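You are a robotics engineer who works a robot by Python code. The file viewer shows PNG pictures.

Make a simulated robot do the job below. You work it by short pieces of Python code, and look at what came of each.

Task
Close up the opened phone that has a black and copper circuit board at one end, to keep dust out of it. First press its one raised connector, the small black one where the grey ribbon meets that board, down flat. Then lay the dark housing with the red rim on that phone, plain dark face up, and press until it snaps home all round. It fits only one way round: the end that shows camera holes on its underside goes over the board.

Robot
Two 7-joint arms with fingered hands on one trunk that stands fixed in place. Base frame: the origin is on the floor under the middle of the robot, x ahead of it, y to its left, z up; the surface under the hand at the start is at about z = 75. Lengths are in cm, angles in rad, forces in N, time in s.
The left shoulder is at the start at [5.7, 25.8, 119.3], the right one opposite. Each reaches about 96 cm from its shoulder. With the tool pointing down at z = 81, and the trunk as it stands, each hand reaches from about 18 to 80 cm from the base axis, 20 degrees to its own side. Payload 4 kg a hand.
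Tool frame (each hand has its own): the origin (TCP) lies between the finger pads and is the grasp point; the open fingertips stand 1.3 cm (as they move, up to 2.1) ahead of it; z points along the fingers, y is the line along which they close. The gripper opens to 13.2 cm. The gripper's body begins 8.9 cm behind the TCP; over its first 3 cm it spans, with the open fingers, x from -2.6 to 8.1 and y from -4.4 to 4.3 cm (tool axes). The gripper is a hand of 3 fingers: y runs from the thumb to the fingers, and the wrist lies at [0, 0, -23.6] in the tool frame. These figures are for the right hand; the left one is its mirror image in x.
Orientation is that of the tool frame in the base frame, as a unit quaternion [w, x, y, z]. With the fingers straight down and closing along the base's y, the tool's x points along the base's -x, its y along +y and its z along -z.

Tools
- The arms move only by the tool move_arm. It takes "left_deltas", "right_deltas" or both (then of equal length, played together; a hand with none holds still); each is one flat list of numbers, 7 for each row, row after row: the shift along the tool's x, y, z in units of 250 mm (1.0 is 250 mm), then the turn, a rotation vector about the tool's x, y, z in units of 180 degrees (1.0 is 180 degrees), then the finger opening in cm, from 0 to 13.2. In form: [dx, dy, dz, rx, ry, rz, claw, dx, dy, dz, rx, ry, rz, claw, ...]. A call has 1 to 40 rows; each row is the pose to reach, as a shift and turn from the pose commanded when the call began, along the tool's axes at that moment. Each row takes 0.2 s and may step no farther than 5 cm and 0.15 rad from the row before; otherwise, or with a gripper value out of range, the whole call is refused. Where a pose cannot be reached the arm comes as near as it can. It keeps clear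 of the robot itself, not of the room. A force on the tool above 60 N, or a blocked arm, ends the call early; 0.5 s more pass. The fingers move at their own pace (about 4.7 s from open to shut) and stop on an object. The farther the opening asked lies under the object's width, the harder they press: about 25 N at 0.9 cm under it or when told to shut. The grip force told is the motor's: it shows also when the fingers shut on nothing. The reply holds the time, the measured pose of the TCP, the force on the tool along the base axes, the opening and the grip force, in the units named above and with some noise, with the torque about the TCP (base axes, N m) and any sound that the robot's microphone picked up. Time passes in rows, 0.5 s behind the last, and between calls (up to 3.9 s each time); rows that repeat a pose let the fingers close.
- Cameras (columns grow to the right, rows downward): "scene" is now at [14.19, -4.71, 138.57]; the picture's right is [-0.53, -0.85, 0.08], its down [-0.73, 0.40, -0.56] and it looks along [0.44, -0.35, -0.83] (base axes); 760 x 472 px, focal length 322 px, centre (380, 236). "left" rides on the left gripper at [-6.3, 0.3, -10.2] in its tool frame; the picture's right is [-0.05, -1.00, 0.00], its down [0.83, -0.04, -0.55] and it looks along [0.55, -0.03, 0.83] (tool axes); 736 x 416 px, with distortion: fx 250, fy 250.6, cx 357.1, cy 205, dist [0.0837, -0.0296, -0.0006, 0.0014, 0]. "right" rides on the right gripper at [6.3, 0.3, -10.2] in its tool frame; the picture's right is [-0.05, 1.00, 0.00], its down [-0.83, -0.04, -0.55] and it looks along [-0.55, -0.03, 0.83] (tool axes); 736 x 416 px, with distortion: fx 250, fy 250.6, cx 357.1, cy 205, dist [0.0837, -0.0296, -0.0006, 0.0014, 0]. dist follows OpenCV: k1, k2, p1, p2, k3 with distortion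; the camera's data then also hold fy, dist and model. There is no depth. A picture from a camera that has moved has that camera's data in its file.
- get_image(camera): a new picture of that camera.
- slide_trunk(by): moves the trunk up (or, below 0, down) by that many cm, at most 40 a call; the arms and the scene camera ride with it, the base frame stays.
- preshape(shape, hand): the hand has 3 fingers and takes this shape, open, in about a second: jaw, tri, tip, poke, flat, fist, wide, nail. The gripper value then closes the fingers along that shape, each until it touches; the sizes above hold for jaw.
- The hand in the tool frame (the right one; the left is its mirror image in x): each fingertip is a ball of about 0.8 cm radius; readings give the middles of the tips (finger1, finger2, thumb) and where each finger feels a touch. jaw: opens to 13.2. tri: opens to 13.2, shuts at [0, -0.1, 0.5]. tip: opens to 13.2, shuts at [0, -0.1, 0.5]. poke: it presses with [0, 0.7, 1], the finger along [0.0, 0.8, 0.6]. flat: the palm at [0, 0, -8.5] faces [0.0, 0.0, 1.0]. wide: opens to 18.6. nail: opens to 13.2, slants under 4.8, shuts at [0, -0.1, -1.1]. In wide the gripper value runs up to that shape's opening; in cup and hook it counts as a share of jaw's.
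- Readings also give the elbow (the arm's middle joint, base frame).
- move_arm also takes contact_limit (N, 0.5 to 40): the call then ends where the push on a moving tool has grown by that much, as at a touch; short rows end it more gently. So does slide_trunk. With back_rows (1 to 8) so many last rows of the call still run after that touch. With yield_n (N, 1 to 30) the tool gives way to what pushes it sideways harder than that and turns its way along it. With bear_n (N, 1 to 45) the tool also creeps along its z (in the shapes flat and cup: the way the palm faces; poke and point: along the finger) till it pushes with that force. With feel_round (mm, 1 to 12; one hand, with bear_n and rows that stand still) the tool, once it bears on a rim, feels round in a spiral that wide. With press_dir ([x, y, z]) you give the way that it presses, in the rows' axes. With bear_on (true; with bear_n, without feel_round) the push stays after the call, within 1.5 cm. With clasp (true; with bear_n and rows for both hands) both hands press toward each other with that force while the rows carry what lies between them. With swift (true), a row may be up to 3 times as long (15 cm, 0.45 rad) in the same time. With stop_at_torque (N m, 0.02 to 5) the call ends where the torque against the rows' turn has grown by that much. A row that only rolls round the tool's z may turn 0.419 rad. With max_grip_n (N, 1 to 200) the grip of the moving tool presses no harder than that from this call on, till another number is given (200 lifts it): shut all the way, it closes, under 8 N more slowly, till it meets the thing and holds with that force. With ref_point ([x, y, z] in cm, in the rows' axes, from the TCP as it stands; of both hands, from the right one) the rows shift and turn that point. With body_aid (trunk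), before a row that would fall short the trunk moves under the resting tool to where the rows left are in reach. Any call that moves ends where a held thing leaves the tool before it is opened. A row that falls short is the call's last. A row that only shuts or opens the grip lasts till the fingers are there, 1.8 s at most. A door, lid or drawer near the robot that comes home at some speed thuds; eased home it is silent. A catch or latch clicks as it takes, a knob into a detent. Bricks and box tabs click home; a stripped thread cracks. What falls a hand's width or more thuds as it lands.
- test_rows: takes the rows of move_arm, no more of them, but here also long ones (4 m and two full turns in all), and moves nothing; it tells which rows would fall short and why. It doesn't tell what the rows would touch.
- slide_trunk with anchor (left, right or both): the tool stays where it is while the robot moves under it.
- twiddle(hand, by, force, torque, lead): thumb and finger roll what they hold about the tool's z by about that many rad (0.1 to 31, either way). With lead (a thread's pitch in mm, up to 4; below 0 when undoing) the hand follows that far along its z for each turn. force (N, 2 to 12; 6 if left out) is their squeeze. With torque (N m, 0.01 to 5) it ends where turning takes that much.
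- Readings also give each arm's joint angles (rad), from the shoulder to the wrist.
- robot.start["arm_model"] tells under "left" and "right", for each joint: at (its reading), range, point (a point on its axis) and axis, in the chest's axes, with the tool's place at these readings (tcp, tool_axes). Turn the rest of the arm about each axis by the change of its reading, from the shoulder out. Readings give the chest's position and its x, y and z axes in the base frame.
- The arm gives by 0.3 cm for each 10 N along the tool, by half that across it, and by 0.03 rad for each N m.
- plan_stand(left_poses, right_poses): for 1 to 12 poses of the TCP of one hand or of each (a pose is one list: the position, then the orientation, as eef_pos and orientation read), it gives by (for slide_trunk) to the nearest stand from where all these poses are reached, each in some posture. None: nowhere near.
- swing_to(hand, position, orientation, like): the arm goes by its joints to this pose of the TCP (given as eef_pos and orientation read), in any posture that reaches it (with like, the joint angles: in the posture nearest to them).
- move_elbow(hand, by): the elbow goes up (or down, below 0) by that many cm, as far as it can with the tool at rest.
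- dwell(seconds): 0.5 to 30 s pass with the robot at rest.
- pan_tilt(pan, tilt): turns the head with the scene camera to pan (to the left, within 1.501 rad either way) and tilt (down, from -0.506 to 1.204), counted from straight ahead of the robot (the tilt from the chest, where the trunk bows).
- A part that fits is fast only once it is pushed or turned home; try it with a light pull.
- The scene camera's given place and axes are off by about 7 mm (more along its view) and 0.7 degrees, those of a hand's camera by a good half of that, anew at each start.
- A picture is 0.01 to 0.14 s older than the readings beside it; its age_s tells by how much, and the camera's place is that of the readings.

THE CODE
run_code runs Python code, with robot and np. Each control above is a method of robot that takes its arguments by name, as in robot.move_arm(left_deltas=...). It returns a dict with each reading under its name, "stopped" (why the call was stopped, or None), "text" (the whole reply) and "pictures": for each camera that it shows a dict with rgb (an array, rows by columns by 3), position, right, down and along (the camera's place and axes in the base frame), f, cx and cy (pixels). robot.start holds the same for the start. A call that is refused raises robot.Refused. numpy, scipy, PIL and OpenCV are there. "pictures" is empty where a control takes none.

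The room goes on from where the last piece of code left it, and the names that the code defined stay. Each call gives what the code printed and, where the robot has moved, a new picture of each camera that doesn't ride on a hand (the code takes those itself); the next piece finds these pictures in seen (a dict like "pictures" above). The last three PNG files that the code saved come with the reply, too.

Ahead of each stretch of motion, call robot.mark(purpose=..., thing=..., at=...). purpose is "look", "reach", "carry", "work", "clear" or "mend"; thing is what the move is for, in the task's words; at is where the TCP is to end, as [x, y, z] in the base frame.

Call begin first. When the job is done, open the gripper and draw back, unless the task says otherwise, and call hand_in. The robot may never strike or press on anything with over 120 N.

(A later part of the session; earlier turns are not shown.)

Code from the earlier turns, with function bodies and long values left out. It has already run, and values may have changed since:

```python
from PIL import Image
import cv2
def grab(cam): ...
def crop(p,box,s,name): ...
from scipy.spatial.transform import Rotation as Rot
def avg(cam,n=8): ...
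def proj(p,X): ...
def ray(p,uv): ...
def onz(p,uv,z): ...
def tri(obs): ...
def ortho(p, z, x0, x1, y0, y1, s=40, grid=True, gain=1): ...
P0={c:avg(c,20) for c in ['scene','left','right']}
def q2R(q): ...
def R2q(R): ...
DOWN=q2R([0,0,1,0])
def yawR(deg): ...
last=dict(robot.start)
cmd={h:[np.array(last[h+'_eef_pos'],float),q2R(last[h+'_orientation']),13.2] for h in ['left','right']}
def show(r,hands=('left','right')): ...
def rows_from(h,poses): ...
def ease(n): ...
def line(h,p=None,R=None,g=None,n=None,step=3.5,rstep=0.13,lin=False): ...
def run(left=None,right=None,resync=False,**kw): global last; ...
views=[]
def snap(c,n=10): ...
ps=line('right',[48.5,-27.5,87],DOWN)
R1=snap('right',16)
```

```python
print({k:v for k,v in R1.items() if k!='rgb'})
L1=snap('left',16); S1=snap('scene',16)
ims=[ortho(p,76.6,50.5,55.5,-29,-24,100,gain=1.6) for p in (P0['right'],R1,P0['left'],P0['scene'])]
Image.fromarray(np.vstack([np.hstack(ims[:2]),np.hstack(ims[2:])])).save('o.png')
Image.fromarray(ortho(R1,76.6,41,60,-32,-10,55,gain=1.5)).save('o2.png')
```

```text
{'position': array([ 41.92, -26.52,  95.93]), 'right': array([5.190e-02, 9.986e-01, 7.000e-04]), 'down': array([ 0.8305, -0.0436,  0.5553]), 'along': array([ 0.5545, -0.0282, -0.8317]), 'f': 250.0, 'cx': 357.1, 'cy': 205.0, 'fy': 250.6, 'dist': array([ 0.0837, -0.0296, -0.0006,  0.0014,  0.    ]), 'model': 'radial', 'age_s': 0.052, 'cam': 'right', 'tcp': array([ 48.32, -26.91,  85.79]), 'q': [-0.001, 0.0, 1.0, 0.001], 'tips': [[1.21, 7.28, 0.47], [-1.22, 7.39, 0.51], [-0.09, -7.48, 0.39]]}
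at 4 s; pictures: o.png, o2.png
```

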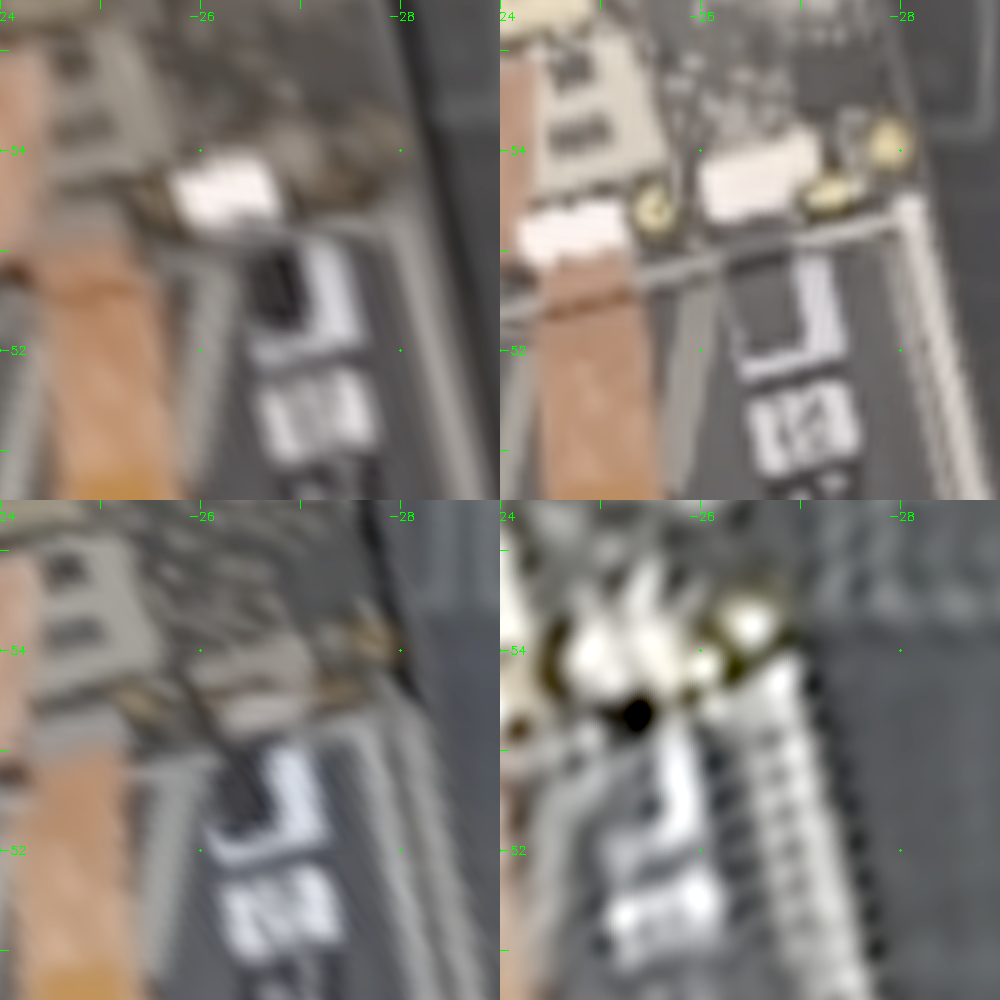

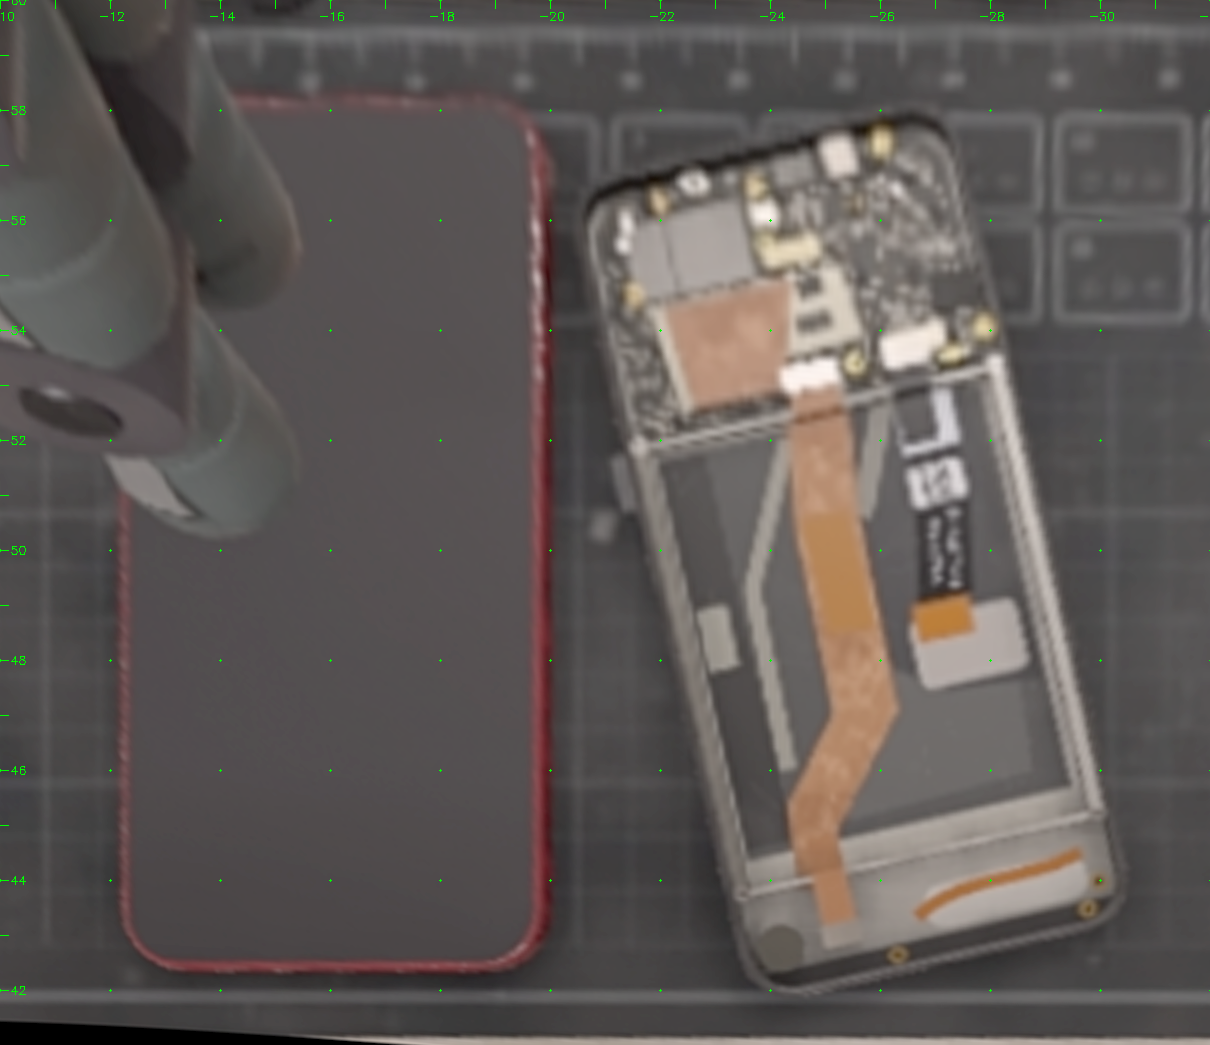

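```python
robot.mark(purpose="reach",thing="raised connector on the opened phone",at=[53.3,-26.6,81.5])
r=robot.preshape(shape='poke',hand='right'); last=r; show(r,['right'])
print(r['text'])
p=snap('right',4); crop(p,(0,0,736,416),2,'r.png')
p=snap('left',4); crop(p,(400,0,736,250),3,'l.png')
```

```text
t 5.3 stopped None
right eef_pos=[48.31, -26.91, 85.78] orientation=[-0.001, 0.0, 1.0, 0.001] contact_force=[-0.6, -0.5, 0.0] wrist_torque=[0.01, -0.04, -0.01] grip_width=0.01 gripper_force=0.0 shape=poke fingertips=[[1.18, 1.62, -1.93], [-1.24, 1.59, -1.87], [0.05, 2.66, -1.54]] joint angles=[-0.778, 2.37, 0.452, 1.859, -1.223, 0.883, 2.272] elbow=[27.86, -48.59, 132.54]
t: 5.3
left_eef_pos: [49.01, -1.94, 100.19]
left_orientation: [-0.002, 0.0, 1.0, 0.002]
left_contact_force: [-1.0, 0.4, -0.4]
left_wrist_torque: [0.0, -0.02, 0.02]
left_grip_width: 13.19
left_gripper_force: 0.1
left_shape: jaw
left_fingertips: [[-1.18, 7.45, 0.53], [1.18, 7.38, 0.5], [-0.01, -7.52, 0.4]]
left_joint angles: [1.45, 0.271, -1.129, 1.56, -1.847, 1.925, -0.387]
left_elbow: [38.64, 32.1, 111.9]
right_eef_pos: [48.31, -26.91, 85.78]
right_orientation: [-0.001, 0.0, 1.0, 0.001]
right_contact_force: [-0.6, -0.5, 0.0]
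right_wrist_torque: [0.01, -0.04, -0.01]
right_grip_width: 0.01
right_gripper_force: 0.0
right_shape: poke
right_fingertips: [[1.18, 1.62, -1.93], [-1.24, 1.59, -1.87], [0.05, 2.66, -1.54]]
right_joint angles: [-0.778, 2.37, 0.452, 1.859, -1.223, 0.883, 2.272]
right_elbow: [27.86, -48.59, 132.54]
trunk travel left (down, up): [-22.6, 23.5]
chest position: [2.33, -0.15, 119.77]
chest axes: [[0.9892, 0.0002, -0.1462], [0.0, 1.0, 0.0012], [0.1462, -0.0011, 0.9892]]
head pan, tilt: [-0.562, 0.852]
at 5 s; pictures: scene, r.png, l.png
```

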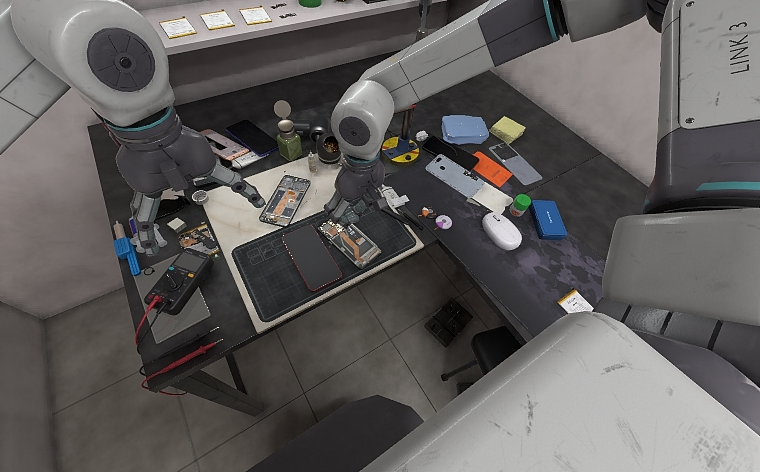

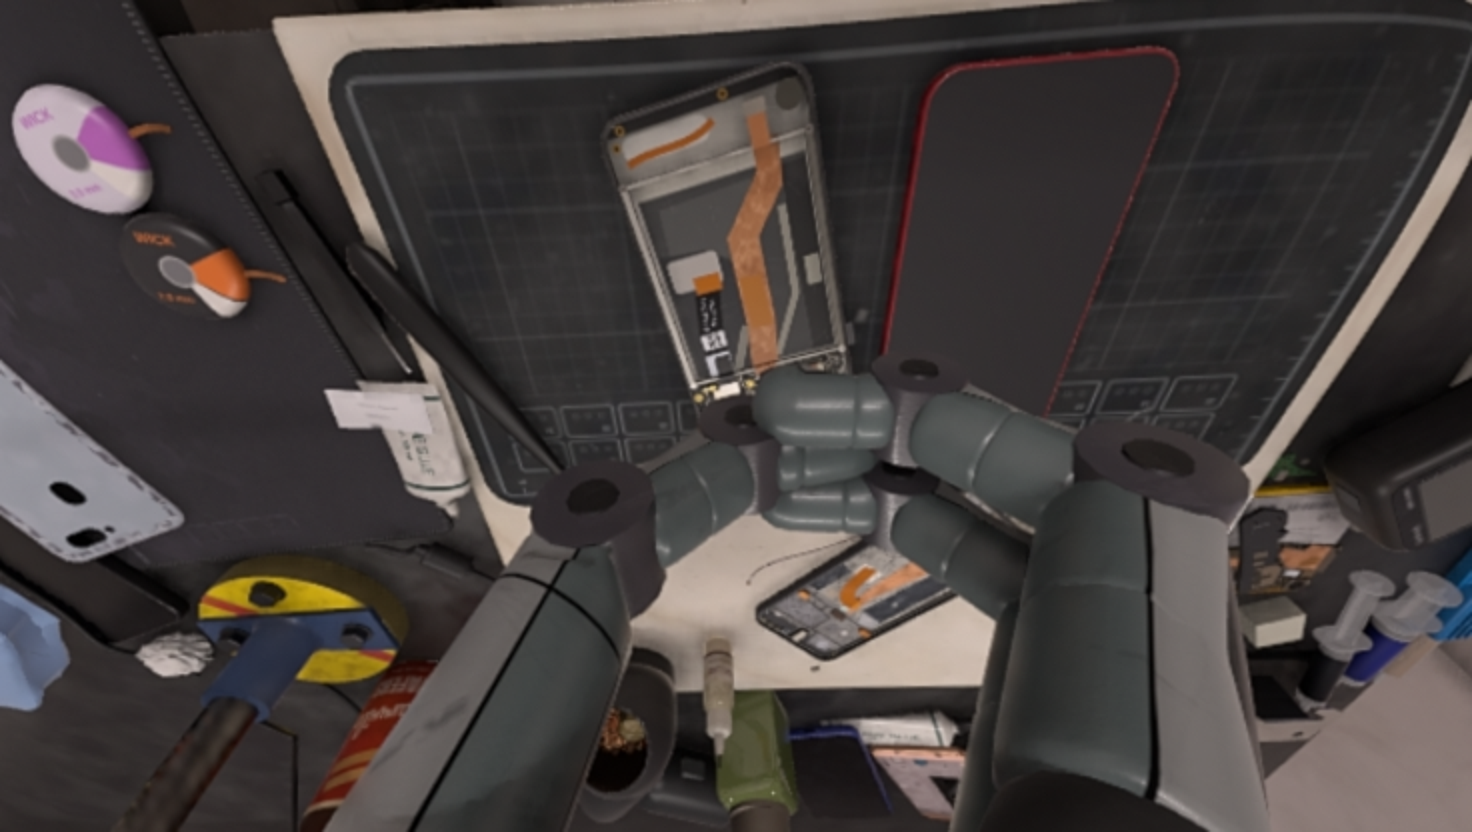

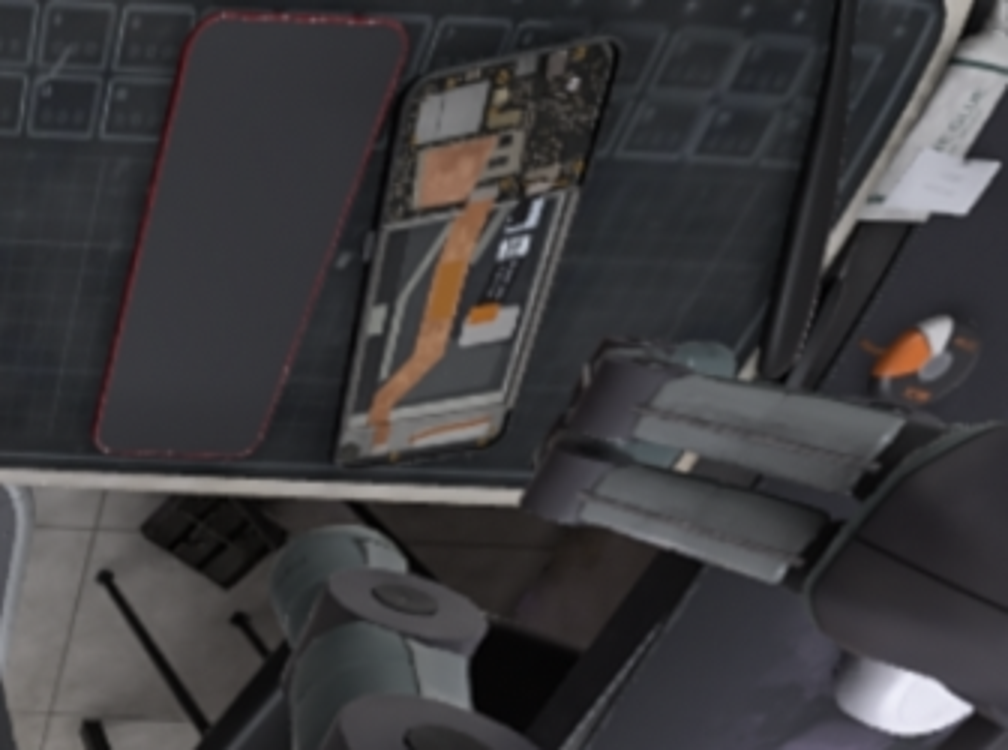

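```python
r=run(right=line('right',[53.3,-26.6,82.0],DOWN))
R2=snap('right',16)
crop(R2,(0,0,736,416),2,'r.png')
Image.fromarray(ortho(R2,76.6,49,57,-30,-22,120,gain=1.5)).save('o.png')
p=snap('left',4); crop(p,(400,0,736,250),3,'l.png')
```

```text
t 6.4 stopped None
right eef_pos=[53.11, -26.45, 82.26] orientation=[-0.002, 0.0, 1.0, 0.001] contact_force=[-0.4, -0.4, 0.0] wrist_torque=[0.01, -0.01, 0.0] grip_width=0.01 gripper_force=0.0 shape=poke fingertips=[[1.23, 1.63, -1.99], [-1.15, 1.63, -2.11], [0.0, 2.51, -1.83]] joint angles=[-0.942, 2.463, 0.508, 1.658, -1.148, 0.85, 2.182] elbow=[31.22, -45.91, 129.66]
right joints allow a turn about the tool's z of [0.873, -5.236]
at 6 s; pictures: scene, r.png, o.png, l.png
```

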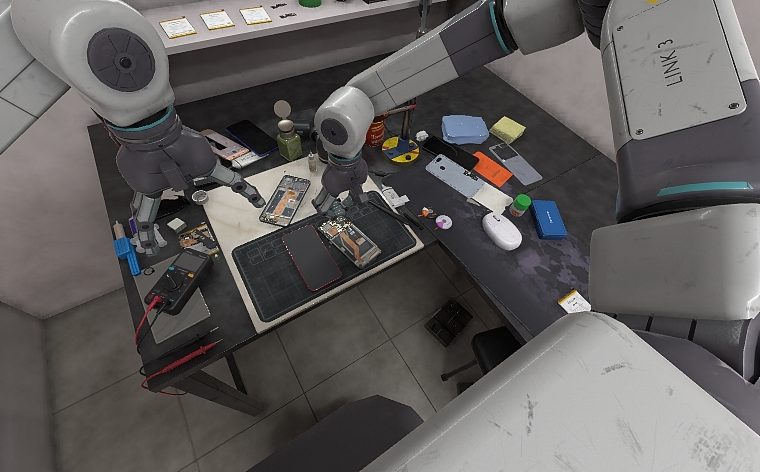

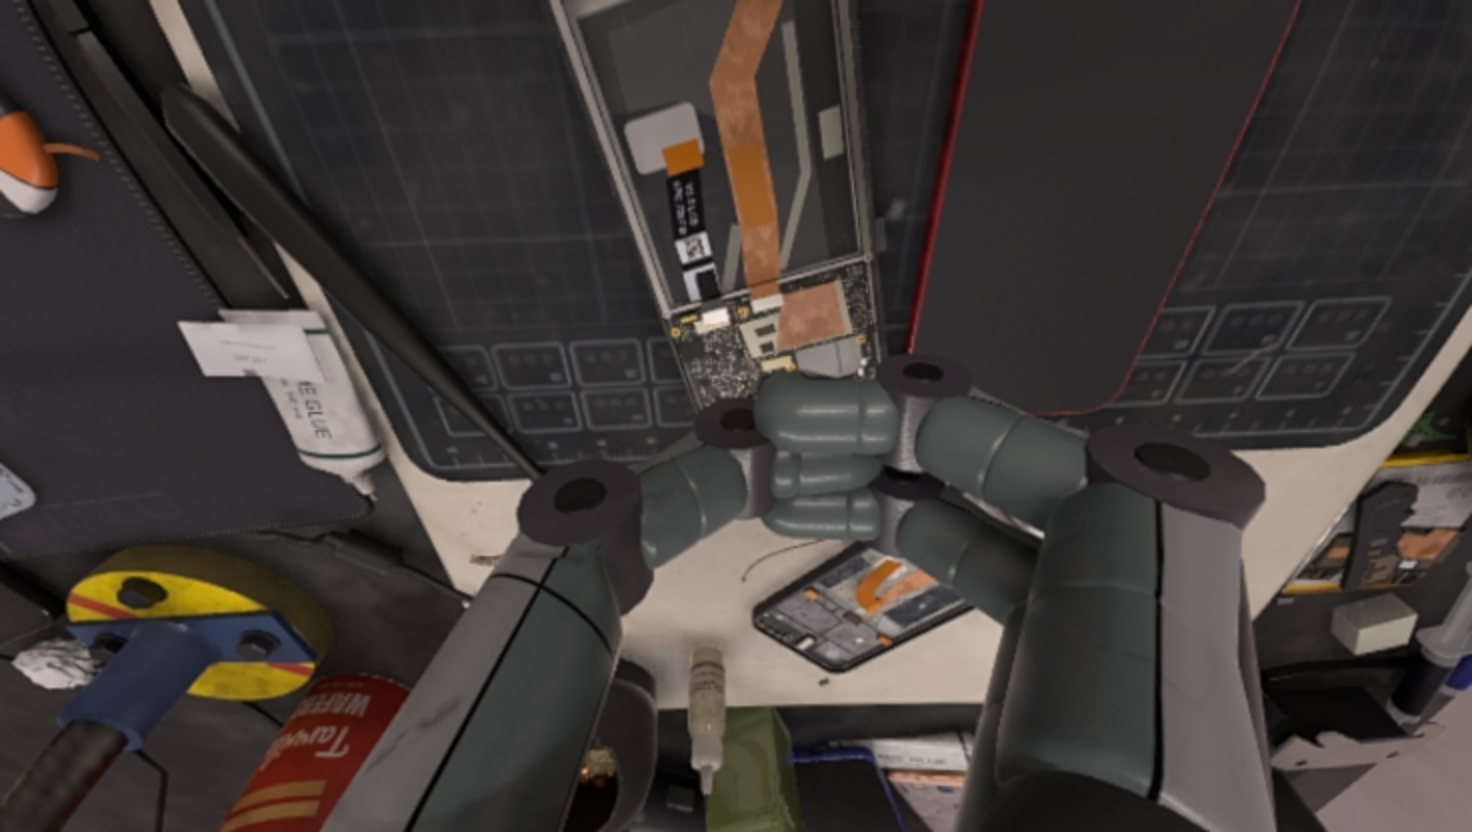

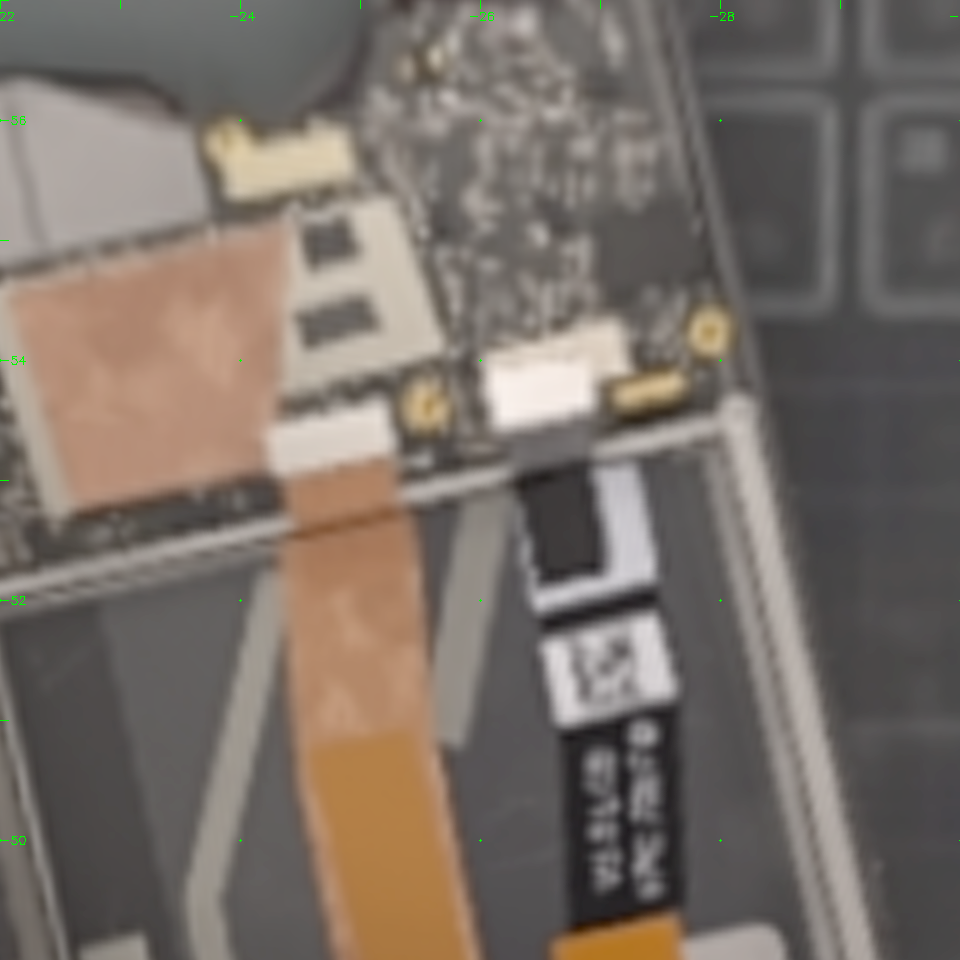

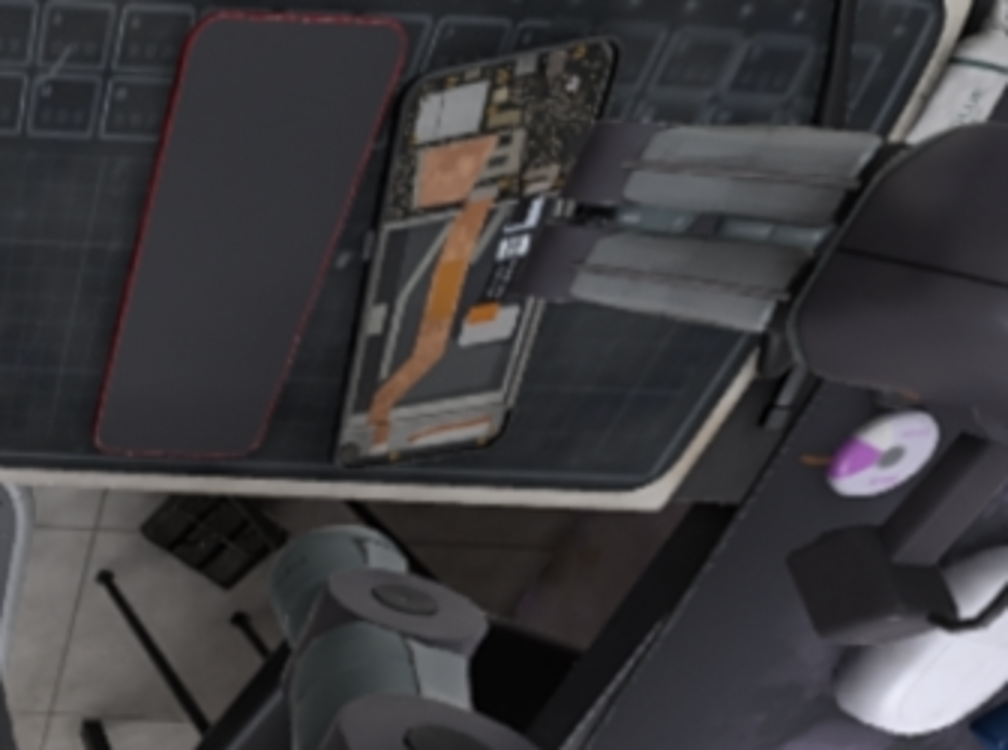

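```python
def ball_outline(p,C,rad=0.8,n=60):
    d=C-p['position'];D=np.linalg.norm(d);d/=D
    a=np.cross(d,[0.3,0.5,0.1]);a/=np.linalg.norm(a);b=np.cross(d,a)
    t=np.linspace(0,2*np.pi,n)[:,None]
    rr=rad*np.sqrt(1-rad**2/D**2)
    return proj(p,C-d*rad**2/D+rr*(np.cos(t)*a+np.sin(t)*b))
def overlay(p,box,s,curves,name=None,gain=1.3,col=(0,255,0),dots=True):
    im=cv2.resize(p['rgb'][box[1]:box[3],box[0]:box[2]],None,fx=s,fy=s,interpolation=cv2.INTER_CUBIC)
    im=(255*(im/255.)**(1/gain)).astype(np.uint8)
    for c in curves:
        pts=((np.atleast_2d(c)-box[:2]+.5)*s-.5).round().astype(int)
        for q in pts: cv2.circle(im,tuple(int(v) for v in q),1,col,-1)
    if name: Image.fromarray(im).save(name)
    return im
def tipsW(p): return p['tcp']+q2R(p['q']).apply(p['tips'])
ims=[]
for p in (R1,P0['left']):
    cs=[ball_outline(p,C) for C in tipsW(p)]
    ims.append(np.hstack([overlay(p,(140,125,250,255),5,cs),overlay(p,(470,125,580,255),5,cs)]))
Image.fromarray(np.vstack(ims)).save('o.png')
```

```text
at 6 s; pictures: o.png
```

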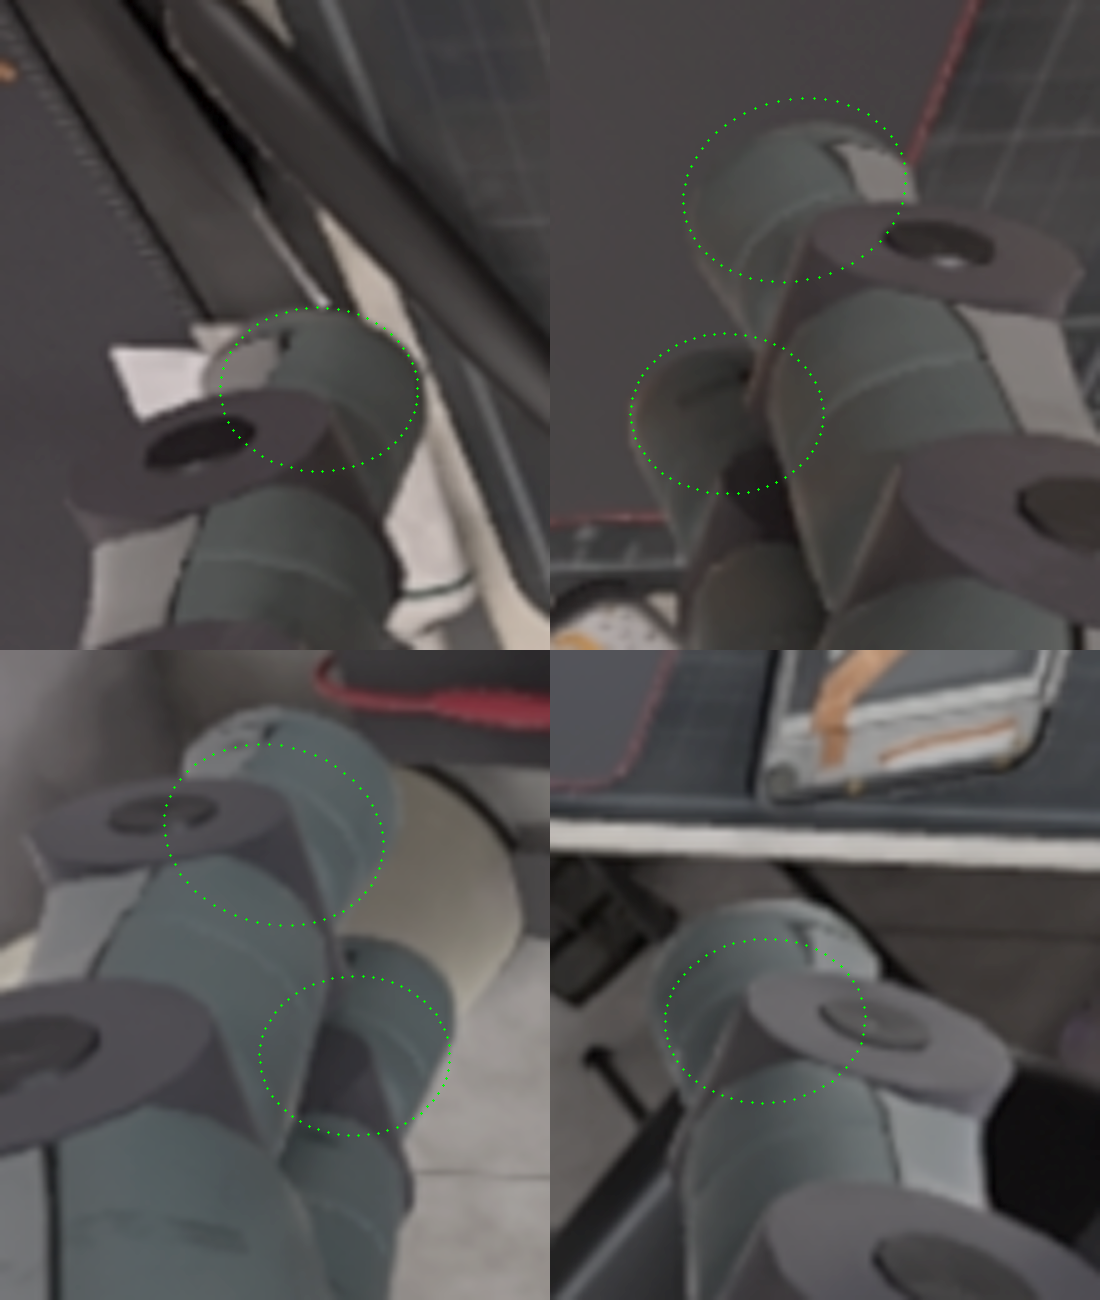

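```python
CON=np.array([53.42,-26.48,77.05])
Rp=Rot.from_euler('x',15,degrees=True)*DOWN
th=np.array([-0.05,-4.4,1.25])
tgt=CON+[0,0,0.8+1.5]-Rp.apply(th)
robot.mark(purpose="mend",thing="thumb caught in the poke shape",at=[53.1,-26.5,82.2])
r=robot.preshape(shape='jaw',hand='right'); last=r; show(r,['right'])
off=cmd['right'][0]-np.array(r['right_eef_pos']); print(off,tgt)
robot.mark(purpose="reach",thing="raised connector on the opened phone",at=list(map(float,tgt)))
if r['right_grip_width']>12:
    r=run(right=line('right',tgt+off,Rp,g=7,n=10))
R3=snap('right',12)
crop(R3,(0,0,736,416),2,'r.png')
print(tipsW(R3))
Image.fromarray(ortho(R3,77.05,49,57,-30,-22,120,gain=1.5)).save('o.png')
```

```text
t 7.3 stopped None
right eef_pos=[53.11, -26.45, 82.25] orientation=[-0.001, 0.0, 1.0, 0.001] contact_force=[0.0, -0.5, -0.9] wrist_torque=[-0.01, 0.01, 0.03] grip_width=13.19 gripper_force=0.0 shape=jaw fingertips=[[1.21, 7.43, 0.49], [-1.2, 7.33, 0.46], [-0.06, -7.56, 0.55]] joint angles=[-0.941, 2.463, 0.508, 1.658, -1.15, 0.848, 2.183] elbow=[31.22, -45.91, 129.66]
[ 0.19 -0.15 -0.25] [ 53.37       -22.55345017  81.69621108]
t 9.7 stopped None
right eef_pos=[53.45, -22.7, 81.63] orientation=[0.0, 0.0, 0.991, 0.131] contact_force=[-0.7, -0.3, -0.4] wrist_torque=[-0.01, -0.03, 0.0] grip_width=6.86 gripper_force=0.1 shape=jaw fingertips=[[1.22, 4.27, 0.5], [-1.24, 4.3, 0.51], [-0.04, -4.38, 0.41]] joint angles=[-1.068, 2.327, 0.634, 1.646, -1.016, 0.768, 1.988] elbow=[29.51, -49.17, 125.5]
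right joints allow a turn about the tool's z of [1.222, -4.887]
[[ 52.23       -18.44674663  82.25668637]
 [ 54.69       -18.41517869  82.25482502]
 [ 53.49       -26.82302163  80.09598806]]
at 10 s; pictures: scene, r.png, o.png
```

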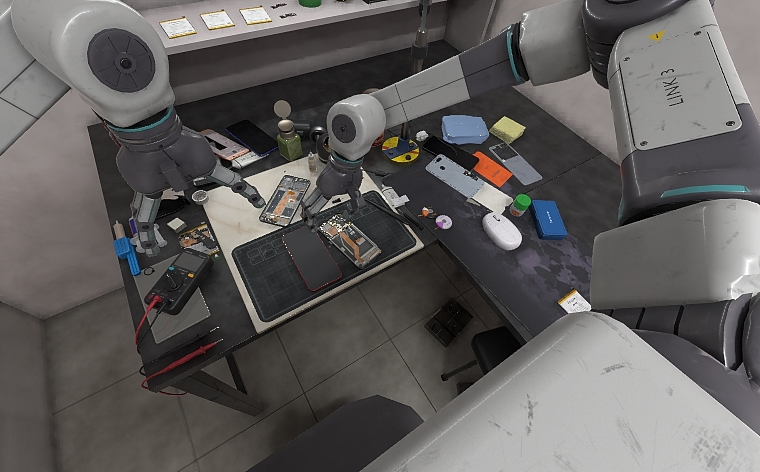

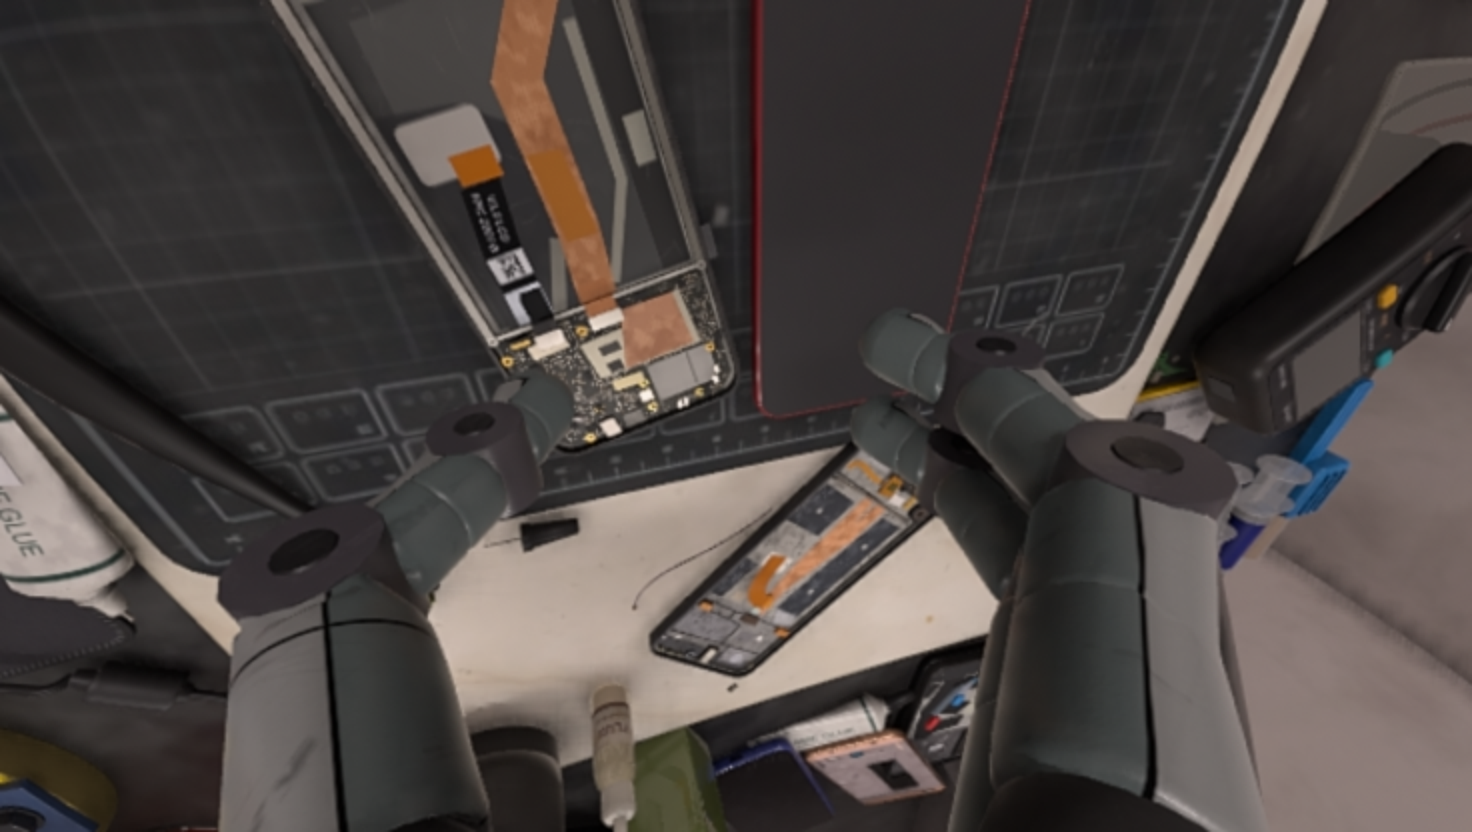

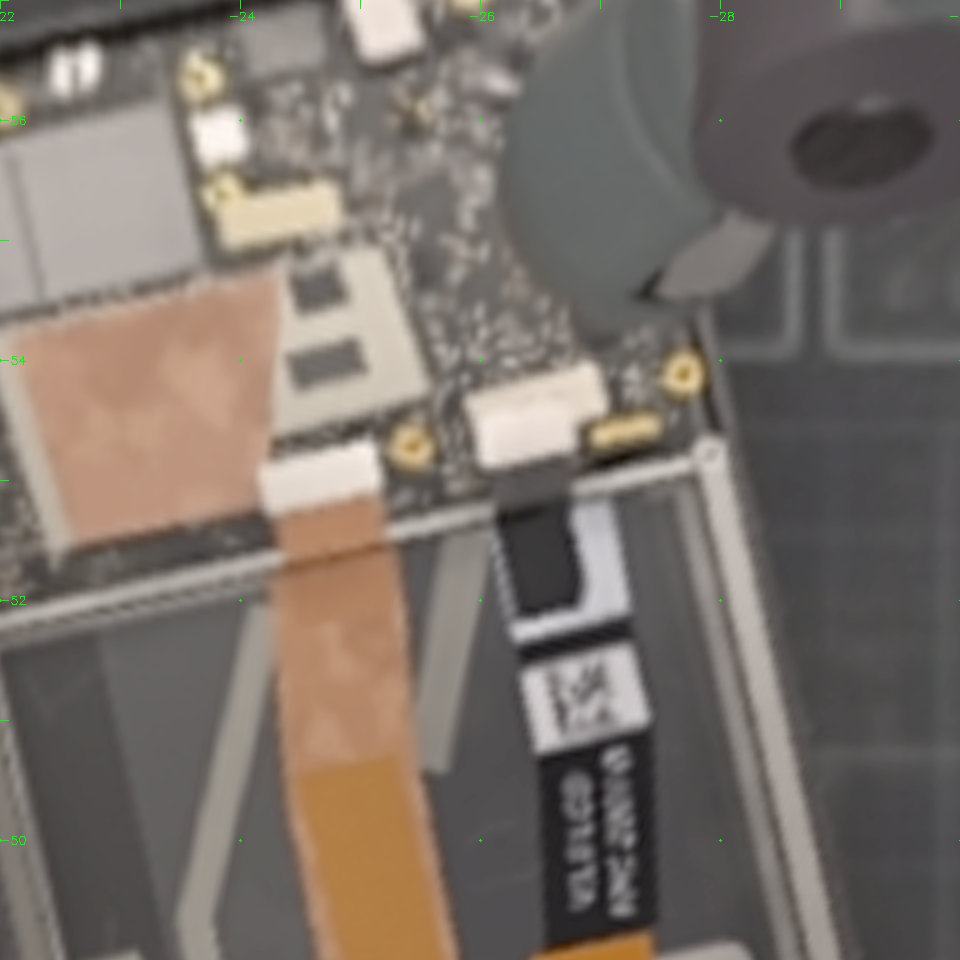

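```python
CON=np.array([53.35,-26.42,77.05])
thumb=tipsW(R3)[2]
d=CON+[0,0,0.8]-thumb
p0=cmd['right'][0].copy()
robot.mark(purpose="work",thing="raised connector: press it flat",at=list(map(float,R3['tcp']+d-[0,0,0.4])))
ps=[(p0+[d[0]*s,d[1]*s,dz],Rp,7) for s,dz in [(0.4,-0.35),(0.8,-0.8),(1,-1.25),(1,-1.55),(1,-1.75)]]
ps+=[(p0+[d[0],d[1],-1.75-0.1*i],Rp,7) for i in range(1,14)]
r=run(right=ps,contact_limit=2.0)
R4=snap('right',12); print(tipsW(R4))
overlay(R4,(200,110,380,270),6,[ball_outline(R4,tipsW(R4)[2])],'r.png')
p=snap('left',6); crop(p,(480,0,660,160),6,'l.png')
```

```text
t 13.1 stopped stopped in row 14 (right hand): the force on the tool changed by as much as was asked; the commanded pose now lies on the row's line, as far along as the tool got
right eef_pos=[53.45, -22.24, 79.07] orientation=[0.001, 0.0, 0.991, 0.131] contact_force=[0.6, 0.0, -0.4] wrist_torque=[0.01, -0.04, -0.02] grip_width=6.99 gripper_force=0.0 shape=jaw fingertips=[[1.22, 4.27, 0.5], [-1.24, 4.3, 0.51], [-0.02, -4.39, 0.51]] joint angles=[-1.119, 2.356, 0.627, 1.62, -1.009, 0.719, 1.981] elbow=[30.52, -48.48, 124.44]
right joints allow a turn about the tool's z of [1.222, -4.887]
stopped in row 14 (right hand) the force on the tool changed by as much as was asked; the commanded pose now lies on the row's line, as far along as the tool got
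[[ 52.22987461 -17.98642674  79.69426637]
 [ 54.68988165 -17.9555038   79.69728444]
 [ 53.4721626  -26.34669978  77.43686629]]
at 13 s; pictures: scene, r.png, l.png
```

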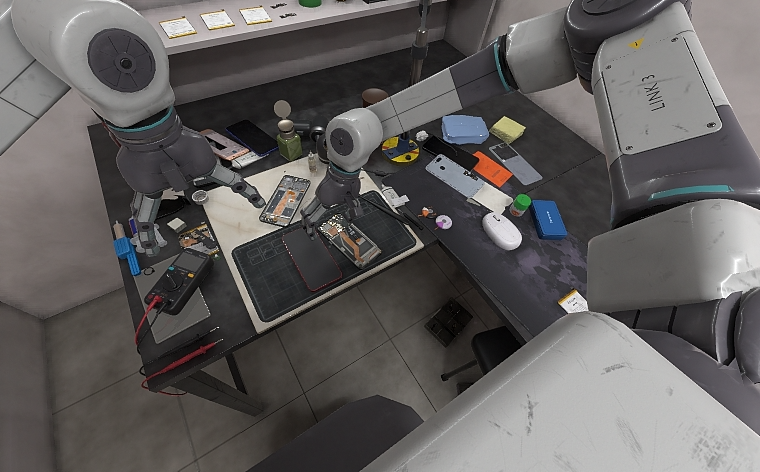

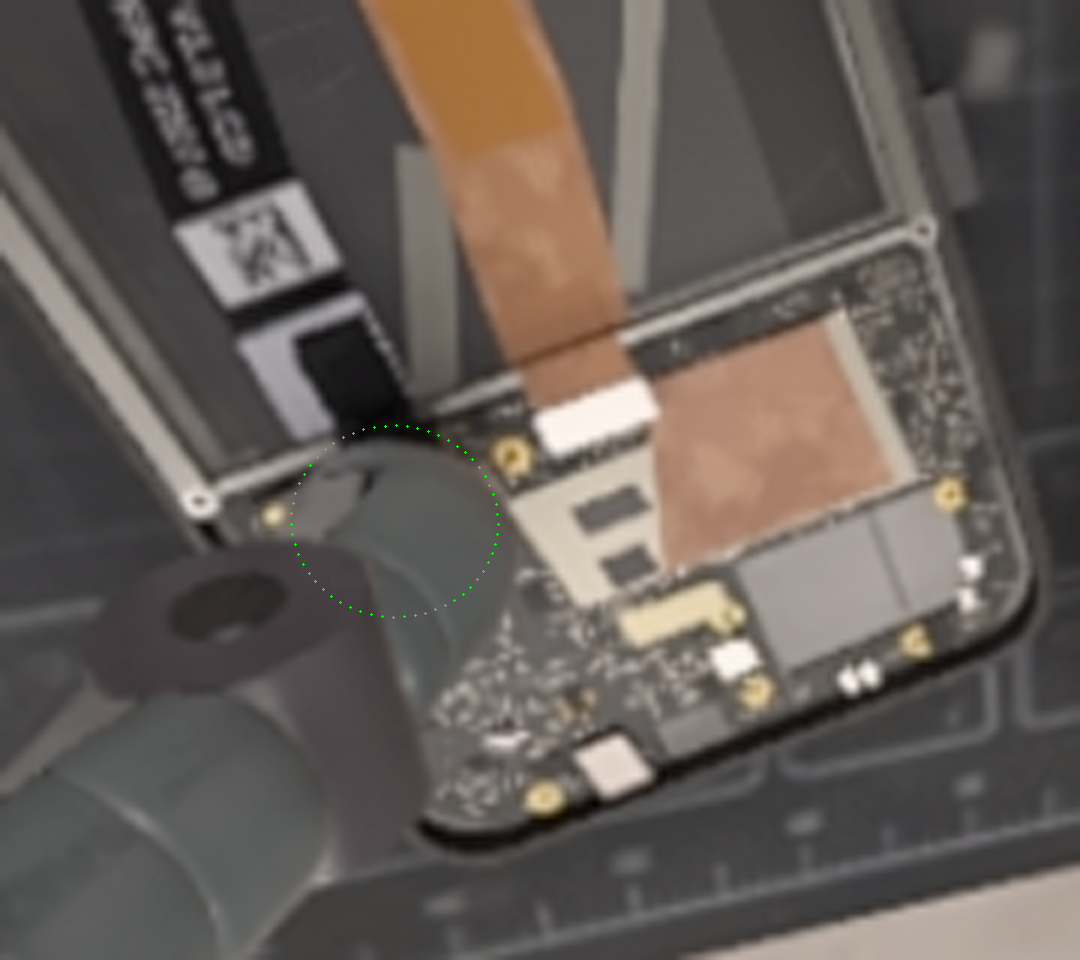

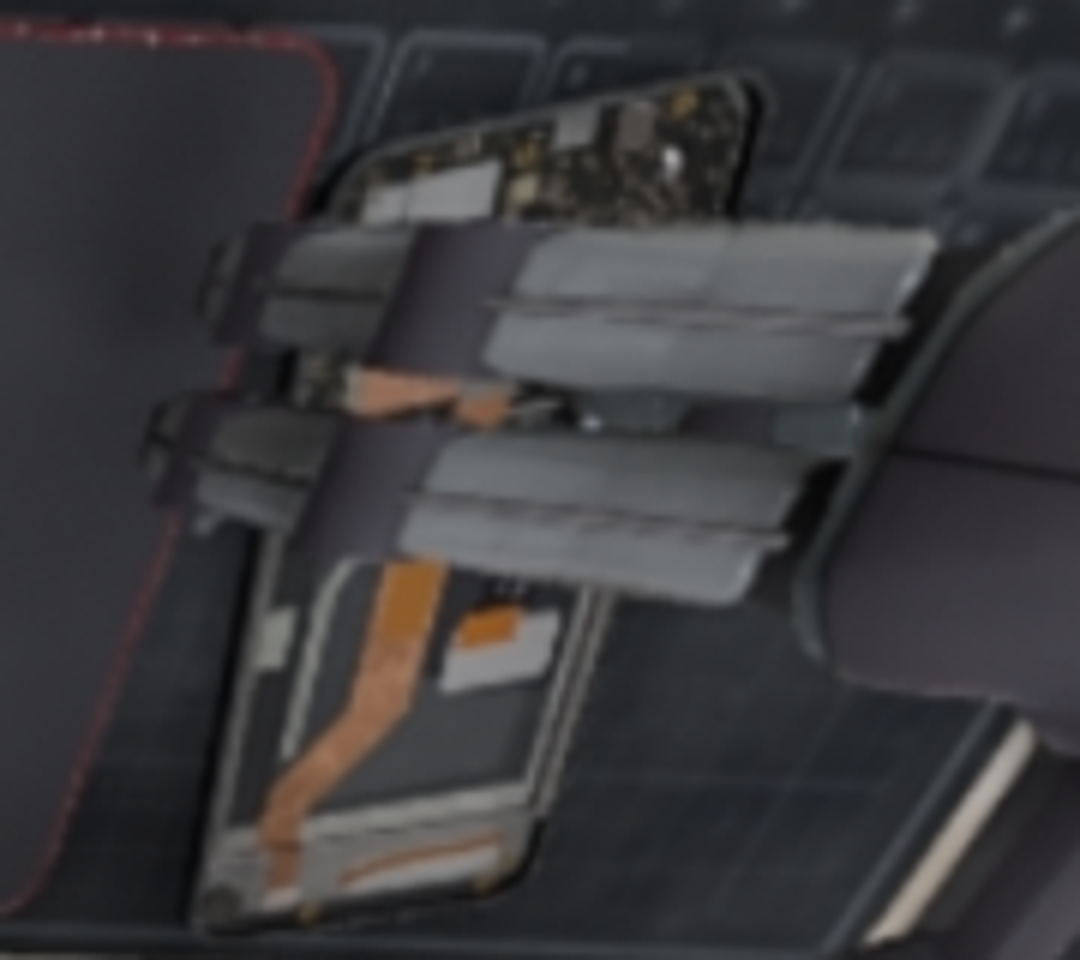

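```python
print([l for l in last['text'].split('\n') if 'sound' in l or 'touch' in l or 'click' in l])
p0=cmd['right'][0].copy(); Rc=cmd['right'][1]
ps=[(p0+[-0.05,-0.03,-0.06*i],Rc,7) for i in range(1,15)]
r=run(right=ps,contact_limit=8.0)
R5=snap('right',12); print(tipsW(R5))
overlay(R5,(200,110,380,270),6,[ball_outline(R5,tipsW(R5)[2])],'r.png')
```

```text
[]
t 15.6 stopped stopped in row 10 (right hand): the force on the tool changed by as much as was asked; the commanded pose now lies on the row's line, as far along as the tool got
right eef_pos=[53.23, -22.26, 79.08] orientation=[0.0, 0.0, 0.992, 0.124] contact_force=[0.3, 0.6, 3.4] wrist_torque=[-0.13, -0.03, 0.07] grip_width=7.07 gripper_force=0.0 shape=jaw fingertips=[[1.22, 4.27, 0.5], [-1.24, 4.3, 0.51], [-0.02, -4.39, 0.51]] touch=[None, None, [-0.01, -5.1, 1.41]] joint angles=[-1.112, 2.365, 0.616, 1.621, -1.016, 0.717, 1.993] elbow=[30.71, -48.15, 124.61]
right joints allow a turn about the tool's z of [1.222, -4.887]
stopped in row 10 (right hand) the force on the tool changed by as much as was asked; the commanded pose now lies on the row's line, as far along as the tool got
[[ 52.01       -17.99830769  79.64646154]
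 [ 54.47       -17.96676923  79.64415385]
 [ 53.25       -26.38938462  77.50507692]]
at 16 s; pictures: scene, r.png
```

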